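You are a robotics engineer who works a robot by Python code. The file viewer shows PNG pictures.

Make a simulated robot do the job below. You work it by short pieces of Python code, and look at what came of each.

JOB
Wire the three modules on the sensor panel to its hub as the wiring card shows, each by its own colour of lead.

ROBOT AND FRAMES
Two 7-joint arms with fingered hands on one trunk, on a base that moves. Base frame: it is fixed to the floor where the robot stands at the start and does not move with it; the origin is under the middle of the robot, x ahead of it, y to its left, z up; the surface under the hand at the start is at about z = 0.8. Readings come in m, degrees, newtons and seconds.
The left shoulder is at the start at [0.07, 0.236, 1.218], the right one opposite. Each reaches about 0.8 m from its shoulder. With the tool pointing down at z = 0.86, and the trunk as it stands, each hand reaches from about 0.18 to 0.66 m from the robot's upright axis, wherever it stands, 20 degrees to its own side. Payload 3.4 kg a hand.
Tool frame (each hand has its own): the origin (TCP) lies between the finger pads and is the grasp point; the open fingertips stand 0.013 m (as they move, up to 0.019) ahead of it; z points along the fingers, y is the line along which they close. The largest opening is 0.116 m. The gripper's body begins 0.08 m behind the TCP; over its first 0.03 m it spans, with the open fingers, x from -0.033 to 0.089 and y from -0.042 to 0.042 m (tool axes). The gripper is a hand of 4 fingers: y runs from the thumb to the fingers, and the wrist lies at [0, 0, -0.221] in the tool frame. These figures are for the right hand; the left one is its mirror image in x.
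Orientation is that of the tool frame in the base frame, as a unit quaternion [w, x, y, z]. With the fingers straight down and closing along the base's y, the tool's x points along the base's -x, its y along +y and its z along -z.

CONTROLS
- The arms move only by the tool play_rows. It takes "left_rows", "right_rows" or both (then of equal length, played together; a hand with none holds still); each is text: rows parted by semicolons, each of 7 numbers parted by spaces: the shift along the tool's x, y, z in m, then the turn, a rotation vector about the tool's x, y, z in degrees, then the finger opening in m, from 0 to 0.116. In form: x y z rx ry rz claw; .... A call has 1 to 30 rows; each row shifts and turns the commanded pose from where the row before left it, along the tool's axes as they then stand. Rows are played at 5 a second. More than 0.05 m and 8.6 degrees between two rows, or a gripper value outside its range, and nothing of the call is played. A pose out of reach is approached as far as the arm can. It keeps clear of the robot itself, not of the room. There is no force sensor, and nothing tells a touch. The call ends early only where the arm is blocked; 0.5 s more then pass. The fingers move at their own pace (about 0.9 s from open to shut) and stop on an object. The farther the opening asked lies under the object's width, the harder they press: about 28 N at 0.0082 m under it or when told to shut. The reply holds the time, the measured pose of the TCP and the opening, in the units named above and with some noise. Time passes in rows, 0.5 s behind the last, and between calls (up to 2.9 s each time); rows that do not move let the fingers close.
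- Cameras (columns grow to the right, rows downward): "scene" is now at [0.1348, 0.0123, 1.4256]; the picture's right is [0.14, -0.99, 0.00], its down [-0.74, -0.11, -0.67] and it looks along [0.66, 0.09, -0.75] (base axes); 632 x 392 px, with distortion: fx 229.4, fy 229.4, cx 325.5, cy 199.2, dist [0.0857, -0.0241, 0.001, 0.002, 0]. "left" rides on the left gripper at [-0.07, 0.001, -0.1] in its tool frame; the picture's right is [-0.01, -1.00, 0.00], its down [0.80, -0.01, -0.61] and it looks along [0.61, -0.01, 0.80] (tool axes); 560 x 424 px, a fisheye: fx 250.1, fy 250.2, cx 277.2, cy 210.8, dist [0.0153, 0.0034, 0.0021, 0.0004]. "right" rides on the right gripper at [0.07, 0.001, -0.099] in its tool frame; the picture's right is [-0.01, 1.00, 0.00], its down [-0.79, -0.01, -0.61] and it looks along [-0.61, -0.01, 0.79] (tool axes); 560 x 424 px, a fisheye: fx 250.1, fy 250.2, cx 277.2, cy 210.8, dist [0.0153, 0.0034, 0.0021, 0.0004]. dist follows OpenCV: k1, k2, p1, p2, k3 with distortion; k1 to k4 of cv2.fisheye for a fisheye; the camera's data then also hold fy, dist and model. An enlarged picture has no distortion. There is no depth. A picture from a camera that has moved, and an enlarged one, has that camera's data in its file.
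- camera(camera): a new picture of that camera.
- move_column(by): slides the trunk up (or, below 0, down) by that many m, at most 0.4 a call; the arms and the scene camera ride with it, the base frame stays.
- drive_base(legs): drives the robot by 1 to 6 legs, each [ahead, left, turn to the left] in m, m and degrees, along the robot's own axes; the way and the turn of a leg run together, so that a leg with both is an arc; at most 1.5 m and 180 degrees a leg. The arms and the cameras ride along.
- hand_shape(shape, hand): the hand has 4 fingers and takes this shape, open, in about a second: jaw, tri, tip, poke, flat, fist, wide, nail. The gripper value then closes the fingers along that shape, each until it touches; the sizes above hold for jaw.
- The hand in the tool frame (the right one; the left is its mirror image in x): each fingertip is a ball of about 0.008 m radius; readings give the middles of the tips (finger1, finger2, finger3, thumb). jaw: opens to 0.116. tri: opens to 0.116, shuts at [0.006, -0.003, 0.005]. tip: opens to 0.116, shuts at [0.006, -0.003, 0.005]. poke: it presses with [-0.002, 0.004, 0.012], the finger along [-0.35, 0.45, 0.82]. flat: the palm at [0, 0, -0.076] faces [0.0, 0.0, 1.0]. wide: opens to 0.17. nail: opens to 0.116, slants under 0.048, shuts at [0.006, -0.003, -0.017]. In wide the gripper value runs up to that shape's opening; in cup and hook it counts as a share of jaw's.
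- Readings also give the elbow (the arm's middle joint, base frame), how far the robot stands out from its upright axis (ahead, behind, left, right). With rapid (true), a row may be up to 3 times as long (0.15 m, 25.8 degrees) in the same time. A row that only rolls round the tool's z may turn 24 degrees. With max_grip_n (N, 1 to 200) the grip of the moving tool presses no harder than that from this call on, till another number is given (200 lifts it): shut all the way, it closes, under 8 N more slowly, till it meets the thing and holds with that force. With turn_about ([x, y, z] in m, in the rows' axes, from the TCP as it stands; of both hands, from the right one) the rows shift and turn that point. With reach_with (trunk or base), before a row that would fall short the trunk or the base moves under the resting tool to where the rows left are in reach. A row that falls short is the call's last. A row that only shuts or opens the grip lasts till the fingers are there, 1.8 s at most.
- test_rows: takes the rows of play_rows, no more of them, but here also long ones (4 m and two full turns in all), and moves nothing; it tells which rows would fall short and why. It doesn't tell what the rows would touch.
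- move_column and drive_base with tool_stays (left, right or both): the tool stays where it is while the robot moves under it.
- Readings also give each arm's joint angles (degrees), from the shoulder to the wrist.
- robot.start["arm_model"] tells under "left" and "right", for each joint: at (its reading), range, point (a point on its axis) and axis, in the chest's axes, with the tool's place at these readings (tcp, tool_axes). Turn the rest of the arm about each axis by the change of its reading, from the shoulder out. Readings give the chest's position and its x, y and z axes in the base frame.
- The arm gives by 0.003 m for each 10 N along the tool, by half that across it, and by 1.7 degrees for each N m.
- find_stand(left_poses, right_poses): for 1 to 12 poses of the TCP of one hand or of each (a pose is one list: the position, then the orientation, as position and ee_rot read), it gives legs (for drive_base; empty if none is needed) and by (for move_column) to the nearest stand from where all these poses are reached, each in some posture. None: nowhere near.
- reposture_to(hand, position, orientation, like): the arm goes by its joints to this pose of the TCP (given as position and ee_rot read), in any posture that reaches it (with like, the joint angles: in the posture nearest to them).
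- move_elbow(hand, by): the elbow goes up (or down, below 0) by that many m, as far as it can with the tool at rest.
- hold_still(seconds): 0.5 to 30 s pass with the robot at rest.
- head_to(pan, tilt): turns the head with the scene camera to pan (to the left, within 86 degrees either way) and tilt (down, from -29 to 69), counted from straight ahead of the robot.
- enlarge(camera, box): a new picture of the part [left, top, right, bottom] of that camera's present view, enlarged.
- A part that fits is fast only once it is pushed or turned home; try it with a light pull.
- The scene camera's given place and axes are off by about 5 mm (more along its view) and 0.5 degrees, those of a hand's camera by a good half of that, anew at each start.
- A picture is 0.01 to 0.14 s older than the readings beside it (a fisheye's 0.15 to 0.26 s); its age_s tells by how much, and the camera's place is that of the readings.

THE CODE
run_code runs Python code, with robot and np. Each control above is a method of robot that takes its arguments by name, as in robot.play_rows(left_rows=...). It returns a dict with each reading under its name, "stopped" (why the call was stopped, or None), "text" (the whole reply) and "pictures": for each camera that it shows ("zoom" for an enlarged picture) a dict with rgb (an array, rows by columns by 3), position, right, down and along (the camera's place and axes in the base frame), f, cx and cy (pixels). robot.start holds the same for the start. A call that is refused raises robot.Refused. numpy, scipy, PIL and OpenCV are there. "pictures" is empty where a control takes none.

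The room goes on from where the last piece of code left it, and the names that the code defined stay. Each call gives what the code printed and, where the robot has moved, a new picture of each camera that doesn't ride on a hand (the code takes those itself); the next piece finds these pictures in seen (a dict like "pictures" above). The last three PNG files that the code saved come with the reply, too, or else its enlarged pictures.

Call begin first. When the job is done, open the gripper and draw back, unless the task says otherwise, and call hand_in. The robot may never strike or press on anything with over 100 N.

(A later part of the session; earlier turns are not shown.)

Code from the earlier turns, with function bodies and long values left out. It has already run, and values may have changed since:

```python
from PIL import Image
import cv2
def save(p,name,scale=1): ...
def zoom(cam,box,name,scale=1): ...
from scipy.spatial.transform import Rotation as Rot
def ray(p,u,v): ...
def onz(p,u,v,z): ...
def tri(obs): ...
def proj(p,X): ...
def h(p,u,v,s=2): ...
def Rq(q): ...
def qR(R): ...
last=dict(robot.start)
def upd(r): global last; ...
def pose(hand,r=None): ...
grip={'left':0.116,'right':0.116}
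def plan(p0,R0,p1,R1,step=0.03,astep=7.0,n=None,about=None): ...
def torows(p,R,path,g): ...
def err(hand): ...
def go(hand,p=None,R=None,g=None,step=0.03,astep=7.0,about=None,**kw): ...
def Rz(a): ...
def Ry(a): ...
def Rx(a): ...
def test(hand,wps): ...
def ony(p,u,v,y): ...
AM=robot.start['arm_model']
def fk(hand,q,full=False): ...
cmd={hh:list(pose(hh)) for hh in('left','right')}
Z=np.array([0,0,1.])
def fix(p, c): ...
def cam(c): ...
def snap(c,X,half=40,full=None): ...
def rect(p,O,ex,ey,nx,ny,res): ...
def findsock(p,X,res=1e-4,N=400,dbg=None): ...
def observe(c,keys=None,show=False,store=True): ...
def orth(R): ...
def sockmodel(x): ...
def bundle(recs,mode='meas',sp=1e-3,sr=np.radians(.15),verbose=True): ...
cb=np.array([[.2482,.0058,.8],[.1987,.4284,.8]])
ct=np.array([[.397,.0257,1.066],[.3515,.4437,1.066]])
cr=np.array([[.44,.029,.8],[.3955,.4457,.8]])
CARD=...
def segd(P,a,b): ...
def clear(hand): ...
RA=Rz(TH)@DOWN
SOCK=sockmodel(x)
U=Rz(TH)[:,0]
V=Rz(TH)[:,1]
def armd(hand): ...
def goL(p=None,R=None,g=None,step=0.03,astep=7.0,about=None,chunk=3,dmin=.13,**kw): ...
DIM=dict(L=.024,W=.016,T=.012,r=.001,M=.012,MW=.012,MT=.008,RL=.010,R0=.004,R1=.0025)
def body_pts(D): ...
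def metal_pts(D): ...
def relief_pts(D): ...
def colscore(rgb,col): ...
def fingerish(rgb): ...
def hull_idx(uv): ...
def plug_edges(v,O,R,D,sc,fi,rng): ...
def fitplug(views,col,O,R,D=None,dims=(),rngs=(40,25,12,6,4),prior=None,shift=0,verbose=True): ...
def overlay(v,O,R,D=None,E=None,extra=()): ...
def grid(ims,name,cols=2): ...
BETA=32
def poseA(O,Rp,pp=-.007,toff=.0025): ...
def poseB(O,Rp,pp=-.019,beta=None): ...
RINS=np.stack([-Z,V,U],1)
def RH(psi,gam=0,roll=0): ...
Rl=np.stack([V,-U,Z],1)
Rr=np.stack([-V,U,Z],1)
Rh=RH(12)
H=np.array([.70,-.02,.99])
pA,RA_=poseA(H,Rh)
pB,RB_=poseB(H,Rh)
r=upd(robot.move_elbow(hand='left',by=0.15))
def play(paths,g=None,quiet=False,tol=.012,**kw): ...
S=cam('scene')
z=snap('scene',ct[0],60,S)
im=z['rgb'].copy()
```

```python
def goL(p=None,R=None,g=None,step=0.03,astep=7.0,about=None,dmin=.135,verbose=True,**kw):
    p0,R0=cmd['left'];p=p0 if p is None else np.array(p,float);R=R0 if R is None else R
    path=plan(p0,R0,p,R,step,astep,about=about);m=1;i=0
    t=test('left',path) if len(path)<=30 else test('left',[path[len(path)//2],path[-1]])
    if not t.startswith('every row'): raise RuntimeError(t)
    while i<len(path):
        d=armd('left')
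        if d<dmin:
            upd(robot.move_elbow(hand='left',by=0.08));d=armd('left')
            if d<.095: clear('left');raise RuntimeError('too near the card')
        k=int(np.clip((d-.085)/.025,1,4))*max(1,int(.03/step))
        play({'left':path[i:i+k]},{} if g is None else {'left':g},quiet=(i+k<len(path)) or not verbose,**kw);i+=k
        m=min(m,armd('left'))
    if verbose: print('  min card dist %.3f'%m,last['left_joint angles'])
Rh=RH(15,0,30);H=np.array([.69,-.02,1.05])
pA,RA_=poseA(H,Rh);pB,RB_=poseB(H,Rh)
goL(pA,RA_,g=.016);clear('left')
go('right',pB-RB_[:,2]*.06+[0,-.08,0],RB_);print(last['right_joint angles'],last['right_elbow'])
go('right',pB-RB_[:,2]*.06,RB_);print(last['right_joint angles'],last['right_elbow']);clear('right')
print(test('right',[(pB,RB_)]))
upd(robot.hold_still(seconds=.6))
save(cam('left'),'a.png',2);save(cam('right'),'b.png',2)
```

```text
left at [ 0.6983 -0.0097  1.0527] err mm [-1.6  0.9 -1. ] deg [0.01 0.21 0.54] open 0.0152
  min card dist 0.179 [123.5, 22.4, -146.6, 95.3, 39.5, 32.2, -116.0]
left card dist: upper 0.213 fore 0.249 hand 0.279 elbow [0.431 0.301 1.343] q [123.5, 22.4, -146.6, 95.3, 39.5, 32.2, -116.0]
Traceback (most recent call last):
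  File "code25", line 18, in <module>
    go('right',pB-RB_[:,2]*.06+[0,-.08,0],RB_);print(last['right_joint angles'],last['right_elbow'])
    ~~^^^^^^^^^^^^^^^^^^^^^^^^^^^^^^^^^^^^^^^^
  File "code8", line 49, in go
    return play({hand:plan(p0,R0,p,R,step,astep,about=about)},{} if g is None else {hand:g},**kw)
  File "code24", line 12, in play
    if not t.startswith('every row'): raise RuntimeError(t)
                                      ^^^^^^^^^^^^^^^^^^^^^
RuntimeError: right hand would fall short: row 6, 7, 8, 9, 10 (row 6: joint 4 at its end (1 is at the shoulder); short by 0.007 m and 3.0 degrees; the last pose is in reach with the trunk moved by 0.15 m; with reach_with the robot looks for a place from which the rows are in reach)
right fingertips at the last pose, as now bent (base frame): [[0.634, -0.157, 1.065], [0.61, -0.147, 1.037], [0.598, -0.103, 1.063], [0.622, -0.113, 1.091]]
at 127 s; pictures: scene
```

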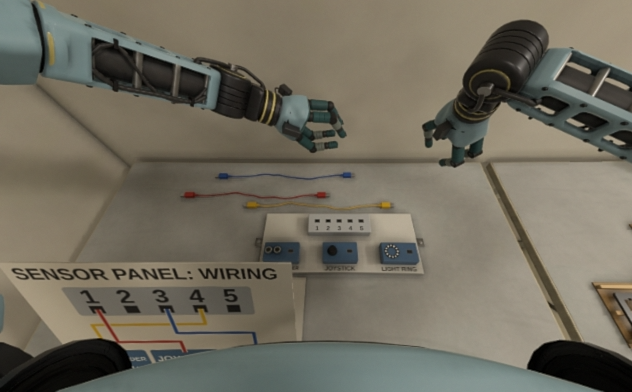

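```python
def ik(hand,P,R,q0,iters=60):
    C=np.array(last['chest position']);CA=np.array(last['chest axes']).T
    P=CA.T@(P-C);R=CA.T@R;q=np.array(q0,float);lim=np.array(AM[hand]['range']);mid=lim.mean(1);half=(lim[:,1]-lim[:,0])/2
    for it in range(iters):
        p,r,pp,ax=fk(hand,q,True);e=np.r_[P-p,.3*cv2.Rodrigues(R@orth(r).T)[0][:,0]]
        J=np.vstack([np.cross(ax,p-pp).T,.3*ax.T]);Jp=J.T@np.linalg.inv(J@J.T+1e-4*np.eye(6))
        n=-((q-mid)/half)**5*.15*(it<iters-8)
        dq=Jp@e+(np.eye(7)-Jp@J)@n;dq*=min(1,.3/abs(dq).max());q=np.clip(q+np.degrees(dq),lim[:,0],lim[:,1])
    p,r,pp,ax=fk(hand,q,True);pp=C+pp@CA.T
    return q,np.linalg.norm(e),np.minimum(q-lim[:,0],lim[:,1]-q).min(),pp
for Hx in([.70,-.02,1.03],[.72,0.0,1.03]):
  for psi in(15,35):
    for gam in(0,25):
      for roll in(15,30):
        Rh=RH(psi,gam,roll);pA,RA_=poseA(np.array(Hx),Rh);pB,RB_=poseB(np.array(Hx),Rh)
        a=ik('left',pA,RA_,last['left_joint angles']);b=ik('right',pB-RB_[:,2]*.06,RB_,last['right_joint angles'])
        print(Hx,psi,gam,roll,'A e%.3f m%.0f'%a[1:3],a[0].round(0),'card %.2f'%min(segd(CARD,a[3][1],a[3][3]),segd(CARD,a[3][3],a[3][5])),'B e%.3f m%.0f'%b[1:3],b[0].round(0))
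```

```text
[0.7, -0.02, 1.03] 15 0 15 A e0.000 m50 [ 79.  41. -97.  87. -12.  33. -95.] card 0.12 B e0.000 m1 [  98.   40. -111.  143. -159.   79.   28.]
[0.7, -0.02, 1.03] 15 0 30 A e0.000 m38 [  94.   37. -109.   89.  -28.   32.  -71.] card 0.16 B e0.039 m0 [  79.   52.  -98.  144. -164.   70.   28.]
[0.7, -0.02, 1.03] 15 25 15 A e0.000 m49 [ 79.  37. -98.  79.  -9.  44. -74.] card 0.11 B e0.000 m17 [ 101.   40.  -92.  127. -112.   76.    4.]
[0.7, -0.02, 1.03] 15 25 30 A e0.000 m47 [  85.   31. -100.   73.  -25.   53.  -57.] card 0.14 B e0.000 m13 [  92.   47.  -85.  131. -117.   70.   12.]
[0.7, -0.02, 1.03] 35 0 15 A e0.000 m37 [  79.   47. -100.  107.    3.    0. -106.] card 0.11 B e0.000 m2 [  53.   64.  -67.  142. -151.   51.  -21.]
[0.7, -0.02, 1.03] 35 0 30 A e0.000 m17 [ 112.   35. -130.  107.   21.   -0. -100.] card 0.20 B e0.000 m5 [  42.   67.  -57.  139. -142.   38.  -20.]
[0.7, -0.02, 1.03] 35 25 15 A e0.000 m42 [  82.   46. -105.  101.   16.   12.  -93.] card 0.12 B e0.000 m19 [  90.   51.  -81.  125. -105.   68.  -30.]
[0.7, -0.02, 1.03] 35 25 30 A e0.000 m28 [ 100.   39. -119.   96.   -9.   20.  -56.] card 0.17 B e0.000 m19 [  82.   56.  -75.  125. -101.   62.  -26.]
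[0.72, 0.0, 1.03] 15 0 15 A e0.000 m52 [ 78.  39. -95.  80. -13.  39. -95.] card 0.11 B e0.000 m7 [  99.   35. -110.  136. -157.   77.   28.]
[0.72, 0.0, 1.03] 15 0 30 A e0.000 m43 [  91.   37. -104.   83.  -30.   38.  -72.] card 0.15 B e0.025 m0 [  81.   47.  -99.  139. -164.   68.   29.]
[0.72, 0.0, 1.03] 15 25 15 A e0.000 m51 [ 78.  35. -96.  71. -10.  50. -74.] card 0.11 B e0.000 m24 [ 102.   35.  -93.  120. -112.   74.    3.]
[0.72, 0.0, 1.03] 15 25 30 A e0.000 m50 [ 84.  29. -97.  65. -25.  59. -59.] card 0.13 B e0.000 m20 [  93.   42.  -87.  124. -116.   69.   11.]
[0.72, 0.0, 1.03] 35 0 15 A e0.000 m42 [  80.   47. -101.  102.    2.    6. -104.] card 0.12 B e0.000 m7 [  57.   58.  -70.  137. -150.   52.  -21.]
[0.72, 0.0, 1.03] 35 0 30 A e0.000 m16 [ 112.   36. -131.  102.    8.    5.  -88.] card 0.20 B e0.000 m10 [  46.   61.  -59.  134. -141.   40.  -22.]
[0.72, 0.0, 1.03] 35 25 15 A e0.000 m42 [  82.   45. -105.   95.   10.   17.  -87.] card 0.12 B e0.000 m25 [  91.   45.  -83.  119. -105.   68.  -31.]
[0.72, 0.0, 1.03] 35 25 30 A e0.000 m34 [  95.   40. -113.   90.  -16.   26.  -52.] card 0.16 B e0.000 m25 [  83.   50.  -77.  119. -101.   62.  -26.]
at 127 s; pictures: none, as the robot has not moved
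```

```python
Rh=RH(25,25,25);H=np.array([.71,0,1.04])
pA,RA_=poseA(H,Rh);pB,RB_=poseB(H,Rh)
goL(pA,RA_,g=.016);clear('left')
go('right',pB-RB_[:,2]*.07,RB_);print(last['right_joint angles'],last['right_elbow']);clear('right')
print(test('right',[(pB,RB_)]))
go('right',pB-RB_[:,2]*.02,RB_,step=.015)
upd(robot.hold_still(seconds=.6))
save(cam('left'),'a.png',2);save(cam('right'),'b.png',2)
```

```text
left at [0.7161 0.0112 1.0362] err mm [-2.1 -0.1 -1.6] deg [0.02 0.2  0.2 ] open 0.0152
  min card dist 0.192 [111.3, 29.1, -139.5, 87.0, 32.7, 38.4, -91.3]
left card dist: upper 0.192 fore 0.220 hand 0.291 elbow [0.438 0.33  1.288] q [111.3, 29.1, -139.5, 87.0, 32.7, 38.4, -91.3]
right at [ 0.6486 -0.0391  1.1005] err mm [2.3 1.6 1.9] deg [-0.07 -0.08  0.14] open 0.0359
[83.7, 45.5, -72.0, 125.4, -110.2, 74.6, -10.3] [0.5101, -0.4297, 1.2045]
right card dist: upper 0.365 fore 0.310 hand 0.255 elbow [ 0.509 -0.43   1.205] q [83.7, 45.5, -72.0, 125.4, -110.2, 74.6, -10.3]
every row is in reach
right fingertips at the last pose, as now bent (base frame): [[0.701, -0.032, 1.039], [0.667, -0.033, 1.021], [0.655, 0.014, 1.041], [0.689, 0.015, 1.059]]
right at [ 0.6679 -0.0196  1.0607] err mm [ 0.7 -1.   1.8] deg [-0.07 -0.08  0.14] open 0.0359
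at 133 s; pictures: scene, a.png, b.png
```

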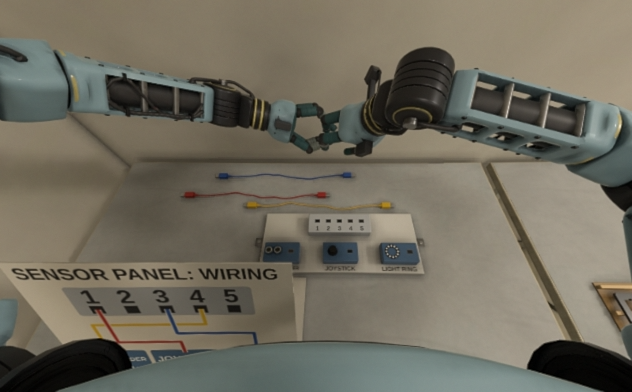

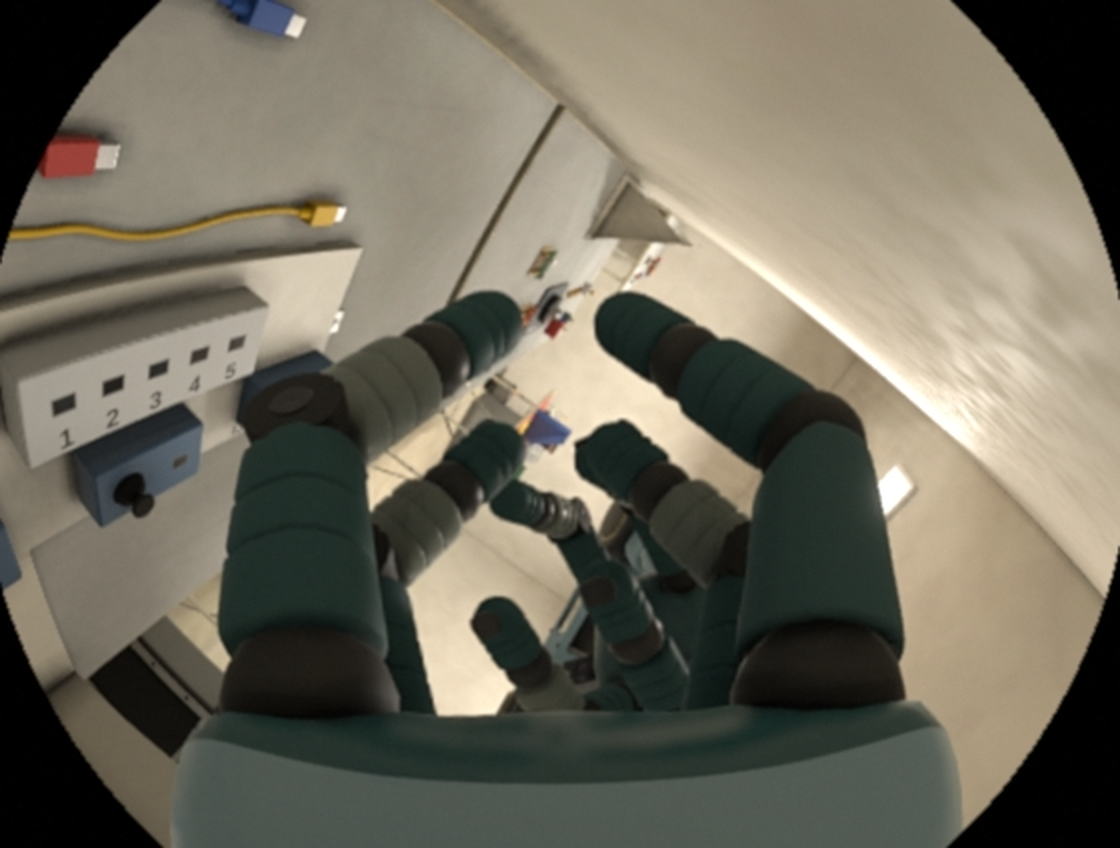

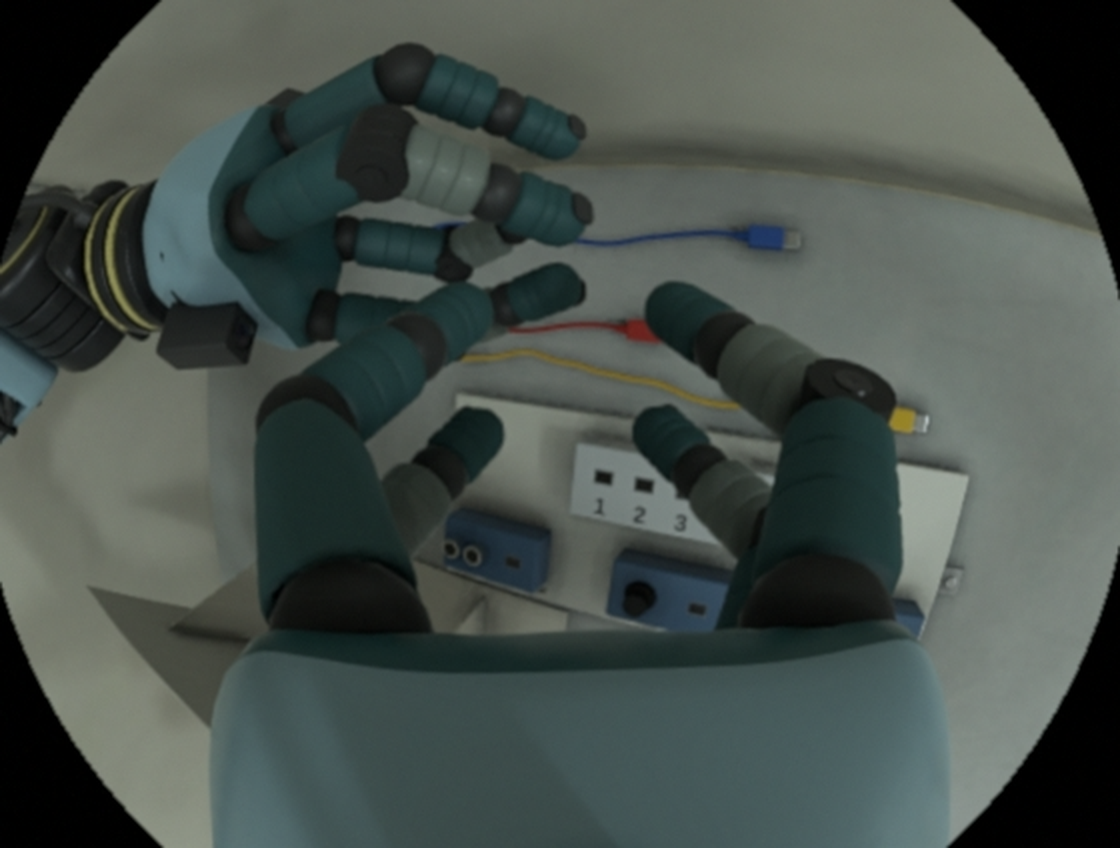

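```python
zf=zoom('right',[235,45,335,165],'b.png',1.5)
go('right',pB-RB_[:,2]*.07,RB_)
WAIT=(pB-RB_[:,2]*.06+[0.03,-.14,0],RB_.copy())
go('right',*WAIT)
def still(t=.6): return upd(robot.hold_still(seconds=t))
Rl=np.stack([V,-U,Z],1);Oy=np.array([.622,.237,.806])
p_,R_=poseA(Oy,Rl)
goL([.66,.15,1.02],R_,g=.03)
goL(p_+[0,0,.08],R_);still()
v=snap('left',Oy-V*.01,45);save(v,'a.png');save(cam('left'),'c.png',2);print(last['left_fingertips'])
```

```text
right at [ 0.6469 -0.0409  1.0988] err mm [ 0.6 -0.2  0.2] deg [-0.07 -0.08  0.14] open 0.0359
right at [ 0.6792 -0.1775  1.0898] err mm [-1.3 -1.2 -0.8] deg [-0.07 -0.08  0.14] open 0.0359
left at [0.6564 0.1499 1.0206] err mm [-3.6 -0.1  0.6] deg [-0.01  0.16  0.39] open 0.0294
  min card dist 0.217 [132.7, 18.0, -145.5, 92.5, -43.3, 59.0, 40.2]
left at [0.6181 0.2464 0.8909] err mm [-2.4 -2.5 -2.6] deg [0.15 0.17 0.23] open 0.0294
  min card dist 0.176 [104.6, 47.0, -128.6, 98.9, -83.7, 61.4, 47.1]
[[-0.019, 0.0233, 0.0052], [0.0193, 0.0231, 0.0053], [0.019, -0.0229, 0.0049], [-0.0184, -0.023, 0.005]]
at 145 s; pictures: scene, b.png, a.png, c.png
```

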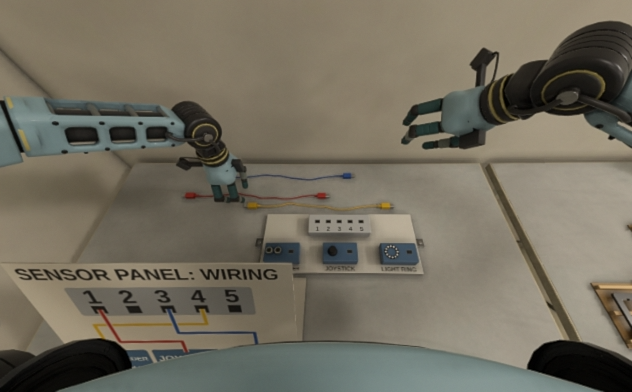

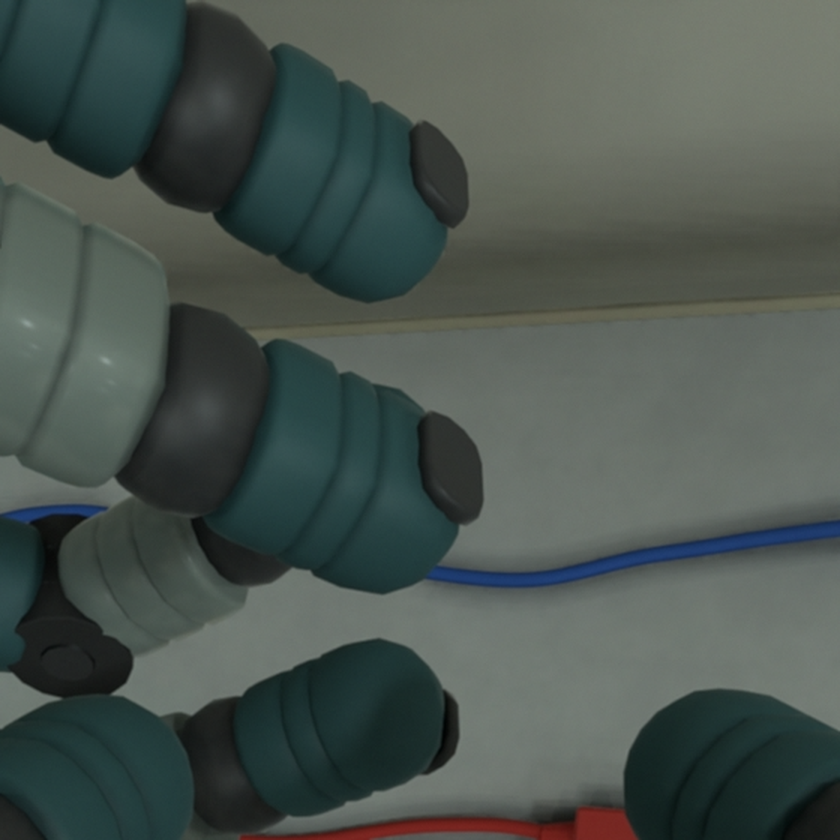

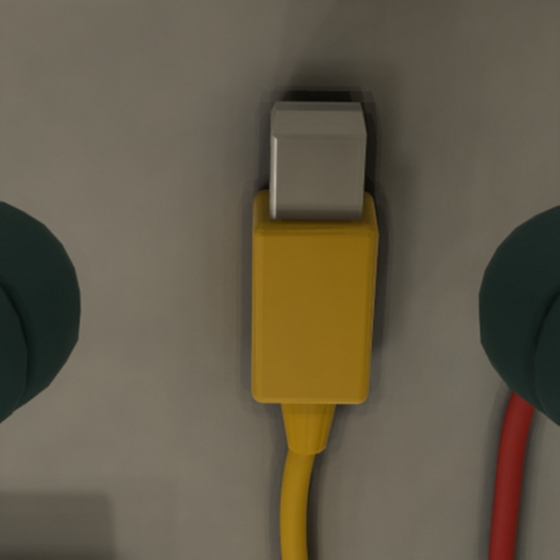

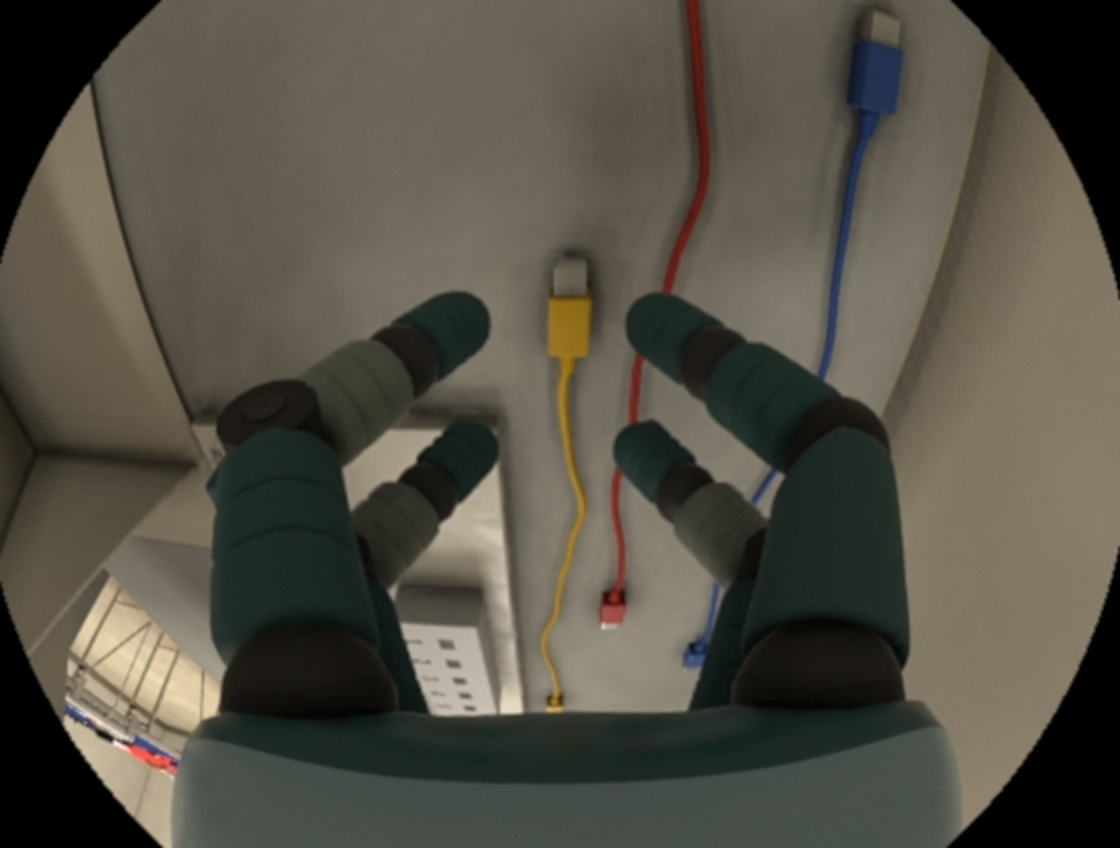

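```python
def tableprior(zc=.806,sz=.0003):
    return lambda O,R: np.r_[(O[2]-zc)/sz,R[2,0]/.005,R[2,1]/.005]
def flatR(yaw): return Rz(yaw)
def settle(hand,p,R,n=2,tol=.0006):
    for i in range(n):
        pm,Rm=pose(hand);e=p-pm;er=Rot.from_matrix(R@Rm.T).as_rotvec()
        if np.linalg.norm(e)<tol and np.degrees(np.linalg.norm(er))<.35: break
        assert np.linalg.norm(e)<.008
        go(hand,cmd[hand][0]+e,Rot.from_rotvec(er).as_matrix()@cmd[hand][1],quiet=True)
    print(hand,'settled',((pose(hand)[0]-p)*1000).round(1),np.degrees(Rot.from_matrix(pose(hand)[1]@R.T).as_rotvec()).round(2))
O0=onz(v,315,208,.806);O1=onz(v,309,385,.806);yaw=np.degrees(np.arctan2(*(O0-O1)[1::-1]))
O,R,_,_,Es=fitplug([v],'yellow',O0,flatR(yaw),prior=tableprior());print(O,R)
im1=overlay(v,O,R,E=Es[0])
Rp=flatR(np.degrees(np.arctan2(R[1,0],R[0,0])))
p_,R_=poseA(np.r_[O[:2],.806],Rp,toff=.003)
goL(p_+[0,0,.02],R_,step=.02);settle('left',p_+[0,0,.02],R_);still()
v=snap('left',O-R[:,0]*.01,55)
O,R,_,_,Es=fitplug([v],'yellow',O,R,prior=tableprior(sz=.002));print(O,R)
grid([im1,overlay(v,O,R,E=Es[0])],'a.png')
```

```text
fit: edges [88] median res 0.22 px 
[0.6252 0.241  0.806 ] [[-0.1245 -0.9922 -0.0111]
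 [ 0.9894 -0.125   0.0737]
 [-0.0745 -0.0018  0.9972]]
left at [0.6221 0.2497 0.8314] err mm [-1.6 -3.2 -2.6] deg [0.15 0.17 0.37] open 0.0294
  min card dist 0.150 [95.3, 44.0, -127.9, 92.3, -87.0, 55.8, 46.3]
left settled [0.6 0.8 0.6] [ 0.17 -0.15 -0.12]
fit: edges [96] median res 0.19 px 
[0.6241 0.2393 0.8047] [[-0.1255 -0.9921 -0.0026]
 [ 0.9921 -0.1255  0.0009]
 [-0.0012 -0.0025  1.    ]]
at 148 s; pictures: scene, a.png
```

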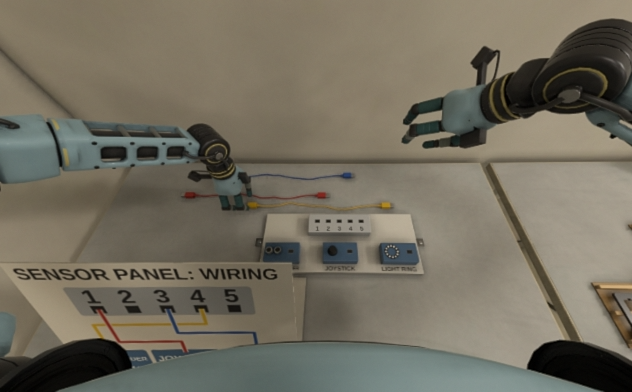

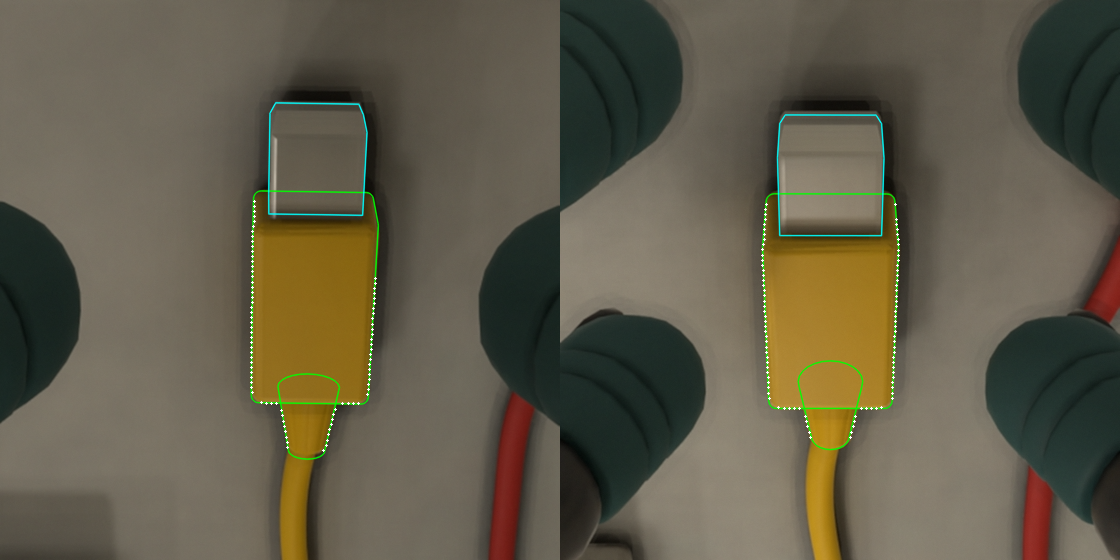

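```python
def flat(R): return Rz(np.degrees(np.arctan2(R[1,0],R[0,0])))
def shift(hand,d,dR=None,**kw):
    return go(hand,cmd[hand][0]+d,None if dR is None else dR@cmd[hand][1],**kw)
def tohand(hand,O,R):
    p,Rr=pose(hand);return Rr.T@(O-p),Rr.T@R
def fromhand(hand,o,r):
    p,Rr=pose(hand);return p+Rr@o,Rr@r
p_,R_=poseA(O,flat(R),toff=.0022)
shift('left',p_-pose('left')[0]+[0,0,.003],step=.006);settle('left',p_,R_)
go('left',g=.022,quiet=True);print(last['left_fingertips'])
go('left',g=.006,max_grip_n=15);print(last['left_fingertips'])
still();inA=tohand('left',O,R);v1=snap('left',O-R[:,0]*.01,55)
shift('left',[0,0,.03],step=.008);still();print(last['left_fingertips'],last['left_gripper_width'])
O,R=fromhand('left',*inA);v=snap('left',O-R[:,0]*.01,55)
O,R,_,_,Es=fitplug([v],'yellow',O,R);inA=tohand('left',O,R);print(*inA)
grid([v1['rgb'],overlay(v,O,R,E=Es[0])],'a.png')
save(snap('right',O,50),'b.png',2)
```

```text
left at [0.623  0.2496 0.8166] err mm [-2.8 -0.7  0.1] deg [-0.01  0.16  0.13] open 0.0294
left settled [ 0.6 -0.1  2.1] [0.15 0.17 0.49]
[[-0.0183, 0.0166, 0.0041], [0.0186, 0.0165, 0.0041], [0.0194, -0.0166, 0.0039], [-0.0186, -0.0166, 0.0045]]
left at [0.623  0.2514 0.8137] err mm [-3.4 -0.8  3.5] deg [-0.5   0.13  0.3 ] open 0.0102
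[[-0.0189, 0.0045, 0.0008], [0.0185, 0.0141, 0.0037], [0.0195, -0.0134, 0.0037], [-0.0189, -0.0072, 0.0021]]
left at [0.6233 0.2513 0.8408] err mm [-3.1 -0.9  0.6] deg [-0.16 -0.01  0.3 ] open 0.0093
[[-0.0183, 0.0039, 0.0003], [0.0185, 0.0141, 0.0037], [0.0179, -0.0131, 0.0048], [-0.0184, -0.0076, 0.0019]] 0.0094
fit: edges [62] median res 0.17 px 
[0.012  0.0002 0.0092] [[-0.9993  0.0082 -0.0364]
 [ 0.0079  0.9999  0.0094]
 [ 0.0364  0.0091 -0.9993]]
at 155 s; pictures: scene, a.png, b.png
```

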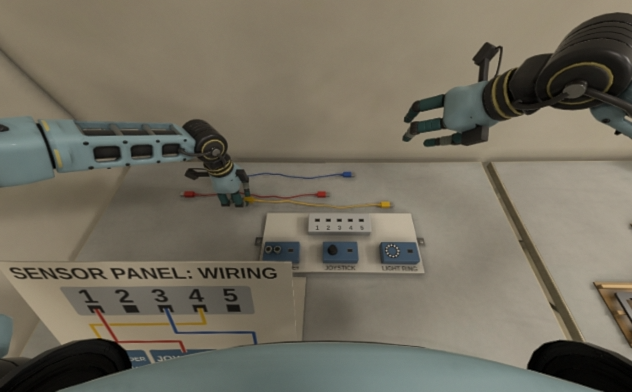

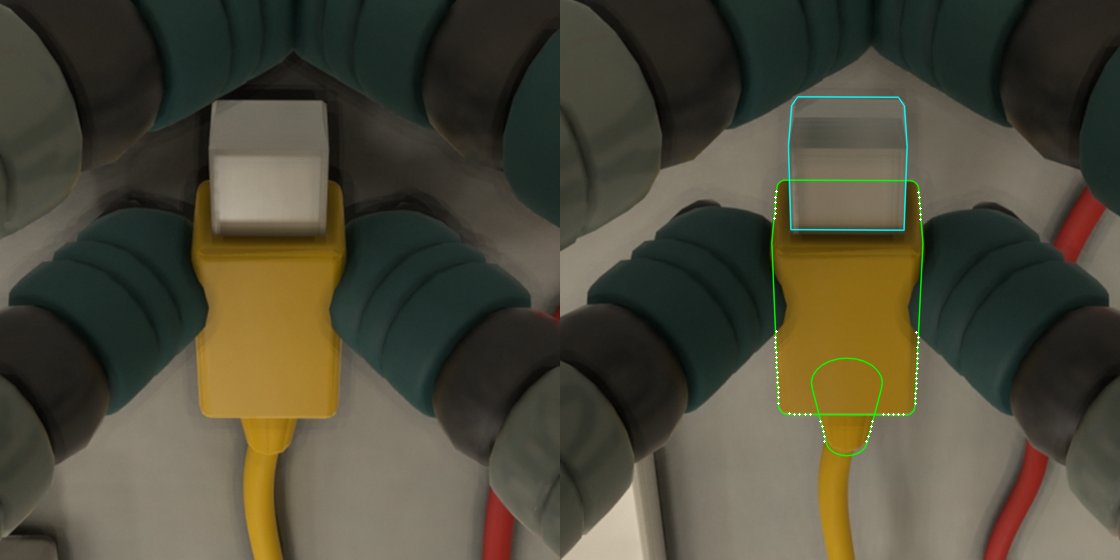

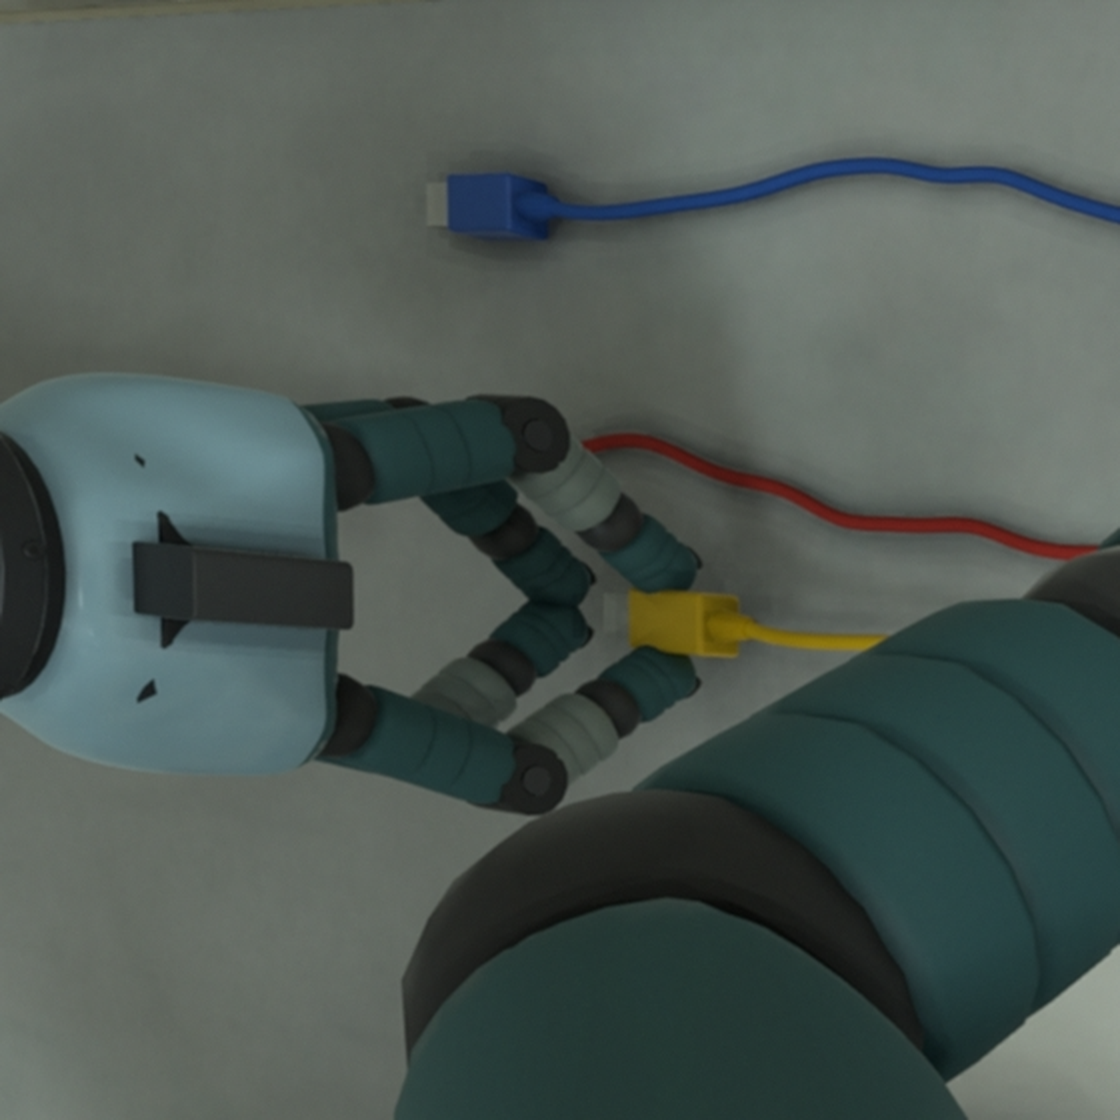

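```python
goL([.65,.19,.95],step=.02);still();ims=[cam('scene')['rgb']]
HO=(np.array([.71,0,1.04]),RH(25,25,25))
pA,RA_=poseA(*HO)
mid=plan(*cmd['left'],pA,RA_,n=2)[0]
goL(*mid,step=.02);still();ims.append(cam('scene')['rgb'])
goL(pA,RA_,step=.02);still(1);ims.append(cam('scene')['rgb'])
grid(ims,'a.png')
save(cam('right'),'b.png',2)
O,R=fromhand('left',*inA);v=snap('left',O-R[:,0]*.01,55);v2=snap('right',O-R[:,0]*.01,45)
O,R,_,_,Es=fitplug([v],'yellow',O,R);inA=tohand('left',O,R);print(*inA)
grid([overlay(v,O,R,E=Es[0]),overlay(v2,O,R)],'c.png')
```

```text
left at [0.647 0.19  0.95 ] err mm [-3.  0.  0.] deg [-0.  -0.   0.3] open 0.0094
  min card dist 0.161 [105.4, 40.2, -117.5, 95.6, -79.4, 71.6, 51.1]
left at [0.6832 0.0985 0.9936] err mm [-0.9 -2.2 -0.3] deg [0.19 0.01 0.17] open 0.0095
  min card dist 0.163 [96.7, 49.7, -105.1, 103.0, -75.9, 46.3, 21.2]
left at [0.7181 0.0118 1.0373] err mm [-0.1  0.5 -0.5] deg [ 0.03 -0.1   0.4 ] open 0.0095
  min card dist 0.114 [90.3, 40.1, -107.7, 86.2, -13.0, 35.3, -61.6]
fit: edges [44] median res 0.11 px 
[0.0133 0.0009 0.0086] [[-0.9998 -0.0061  0.019 ]
 [-0.0062  1.     -0.0066]
 [-0.0189 -0.0067 -0.9998]]
at 169 s; pictures: scene, a.png, b.png, c.png
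```

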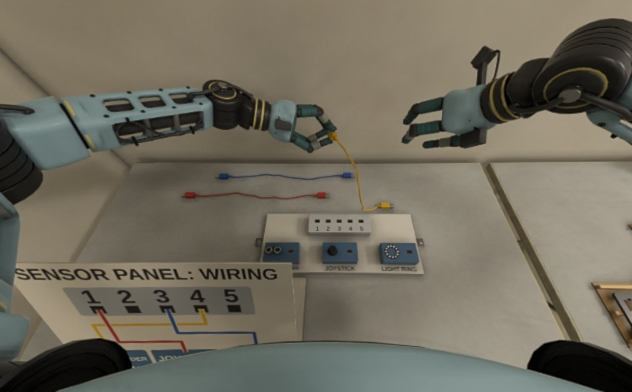

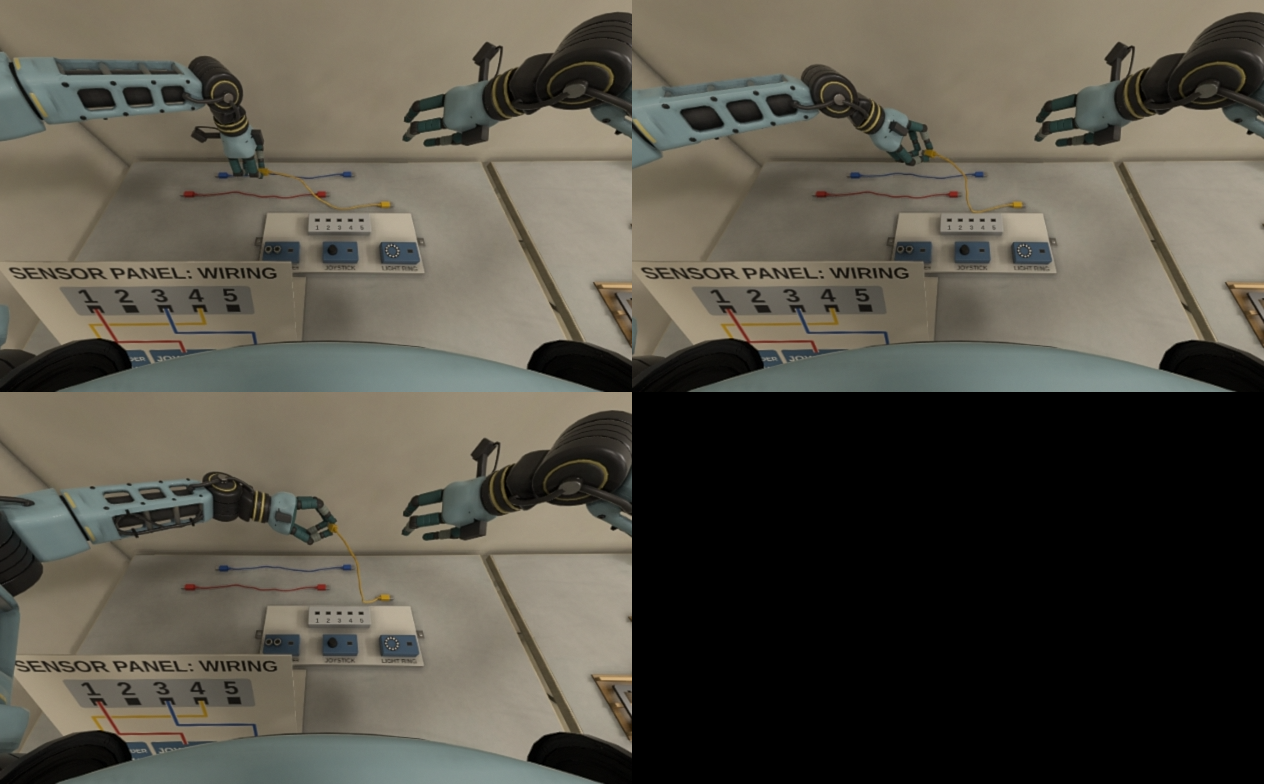

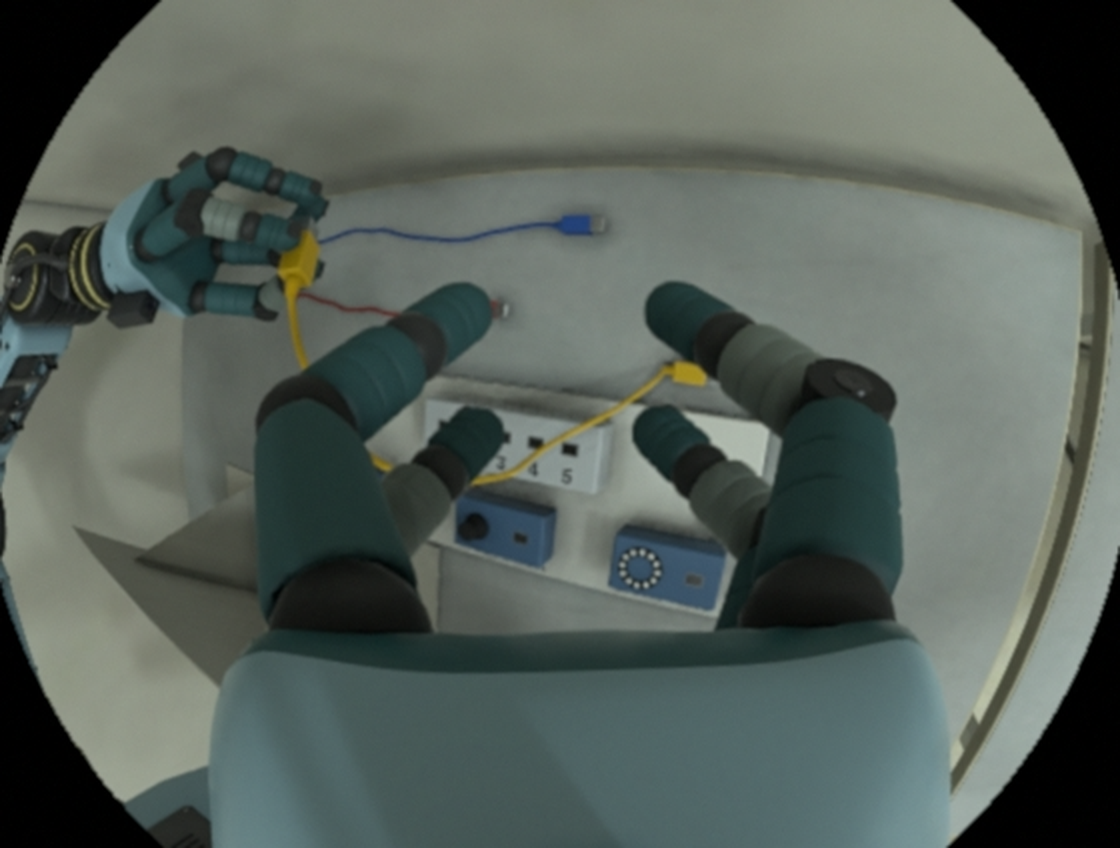

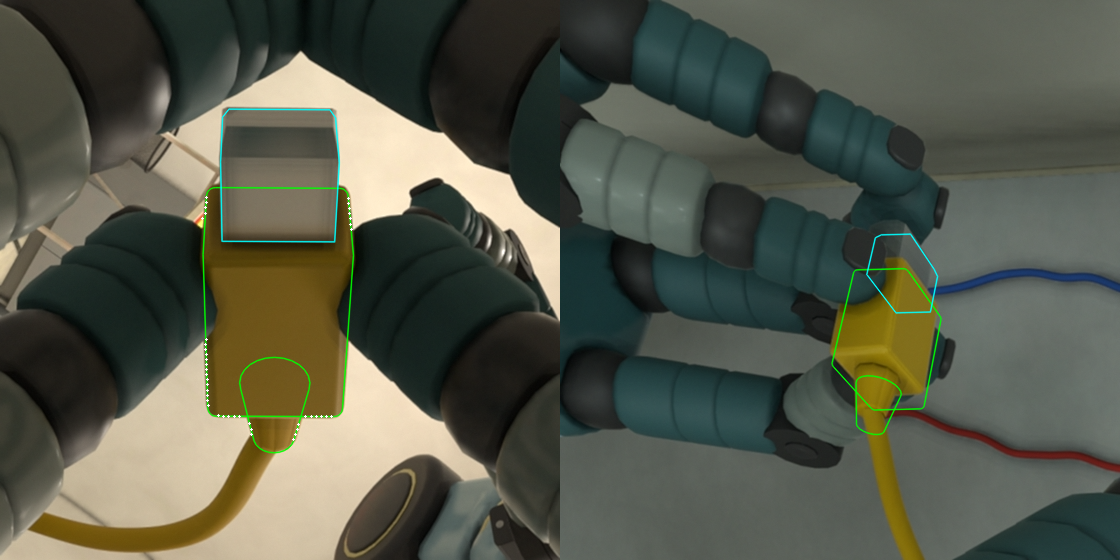

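```python
upd(robot.move_elbow(hand='left',by=0.08));clear('left')
O,R=fromhand('left',*inA);pB,RB_=poseB(O,R)
go('right',pB-RB_[:,2]*.07+[0,0,.01],RB_,g=.036,step=.02)
go('right',pB-RB_[:,2]*.03,RB_,step=.012);still()
def two(col,O,R,hl=55,hr=55,**kw):
    vs=[snap('left',O-R[:,0]*.01,hl),snap('right',O-R[:,0]*.01,hr)]
    O,R,D,sh,Es=fitplug(vs,col,O,R,shift=.0005,**kw)
    return O,R,sh,vs,[overlay(v,O+sh[i],R,D,Es[i]) for i,v in enumerate(vs)],D
O,R=fromhand('left',*inA)
O,R,sh,vs,ims,D=two('yellow',O,R,dims=('L','W','T'));print(D);print(*tohand('left',O+sh[0],R))
grid(ims,'a.png');save(cam('right'),'b.png',2)
```

```text
left card dist: upper 0.194 fore 0.222 hand 0.292 elbow [0.44  0.326 1.291] q [111.6, 27.9, -140.8, 86.3, 35.5, 39.2, -93.3]
right at [ 0.6474 -0.0464  1.1042] err mm [ 1.4 -2.  -1.7] deg [-0.01 -0.12  0.07] open 0.0359
right at [ 0.6643 -0.0279  1.0646] err mm [ 1.6 -1.9  0. ] deg [-0.01 -0.12  0.07] open 0.0359
fit: edges [47, 58] median res 0.11 px shift [[-2.5, 0.2, -0.1], [0.1, -0.2, 3.7]]
{'L': np.float64(0.02638177191782929), 'W': np.float64(0.015709445307822638), 'T': np.float64(0.012189086209226416), 'r': 0.001, 'M': 0.012, 'MW': 0.012, 'MT': 0.008, 'RL': 0.01, 'R0': 0.0043, 'R1': 0.0026}
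[0.012  0.001  0.0069] [[-0.9983 -0.0075  0.0575]
 [-0.0076  1.     -0.0001]
 [-0.0575 -0.0005 -0.9983]]
at 175 s; pictures: scene, a.png, b.png
```

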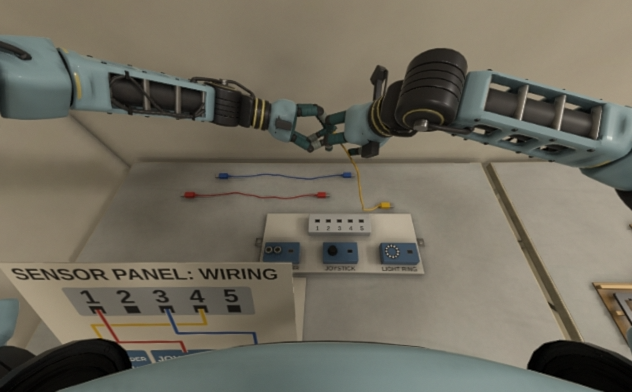

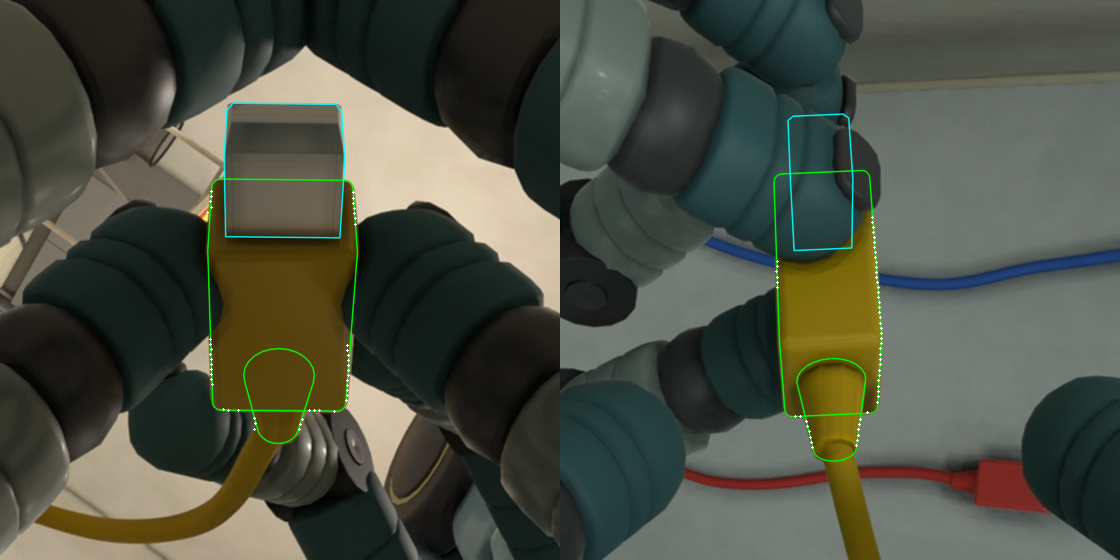

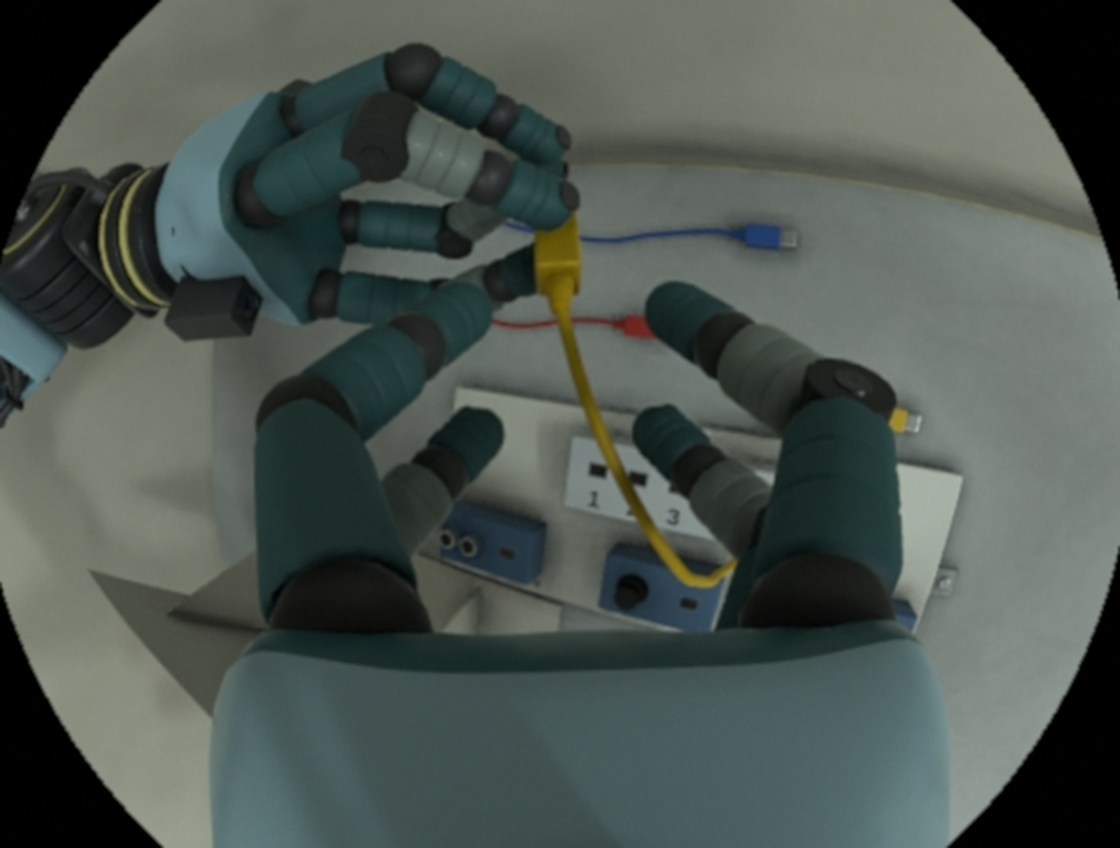

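```python
OB=O+sh[1];pB,RB_=poseB(OB,R)
shift('right',pB-pose('right')[0],RB_@pose('right')[1].T,g=.03,step=.008);settle('right',pB,RB_);still()
O,R,sh,vs,ims,D=two('yellow',O,R)
print('in B',*tohand('right',O+sh[1]-R[:,0]*.019,R));print(last['right_fingertips'])
def tips(hand):
    p,Rr=pose(hand);return p+np.array(last[hand+'_fingertips'])@Rr.T
def drawtips(im,v,hand,off=0,r=.008):
    for X in tips(hand)+off:
        a=np.linspace(0,2*np.pi,30);d=X-v['position'];d/=np.linalg.norm(d);e1=np.cross(d,v['right']);e1/=np.linalg.norm(e1);e2=np.cross(d,e1)
        cv2.polylines(im,[(proj(v,X+r*np.cos(a)[:,None]*e1+r*np.sin(a)[:,None]*e2)*16).astype(np.int32)],True,(255,0,255) if hand=='right' else (255,160,0),1,cv2.LINE_AA,4)
drawtips(ims[0],vs[0],'right',sh[0]-sh[1]);drawtips(ims[1],vs[1],'right');drawtips(ims[0],vs[0],'left');drawtips(ims[1],vs[1],'left',sh[1]-sh[0])
grid(ims,'a.png');save(cam('right'),'b.png',2)
```

```text
right at [ 0.6762 -0.0112  1.0453] err mm [-0.6 -1.8  1.1] deg [-0.1  -0.23  0.2 ] open 0.0291
right settled [ 0.1 -0.8  1.2] [-0.03  0.03  0.17]
fit: edges [31, 73] median res 0.24 px shift [[-3.1, -2.4, -0.1], [0.1, 0.1, 3.5]]
in B [ 0.0176 -0.0011  0.006 ] [[ 0.5263 -0.8503 -0.0006]
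 [ 0.0071  0.005  -1.    ]
 [ 0.8503  0.5263  0.0087]]
[[0.0187, 0.0222, 0.0043], [-0.0191, 0.0229, 0.0048], [-0.0191, -0.0216, 0.0047], [0.0193, -0.0227, 0.0048]]
at 179 s; pictures: scene, a.png, b.png
```

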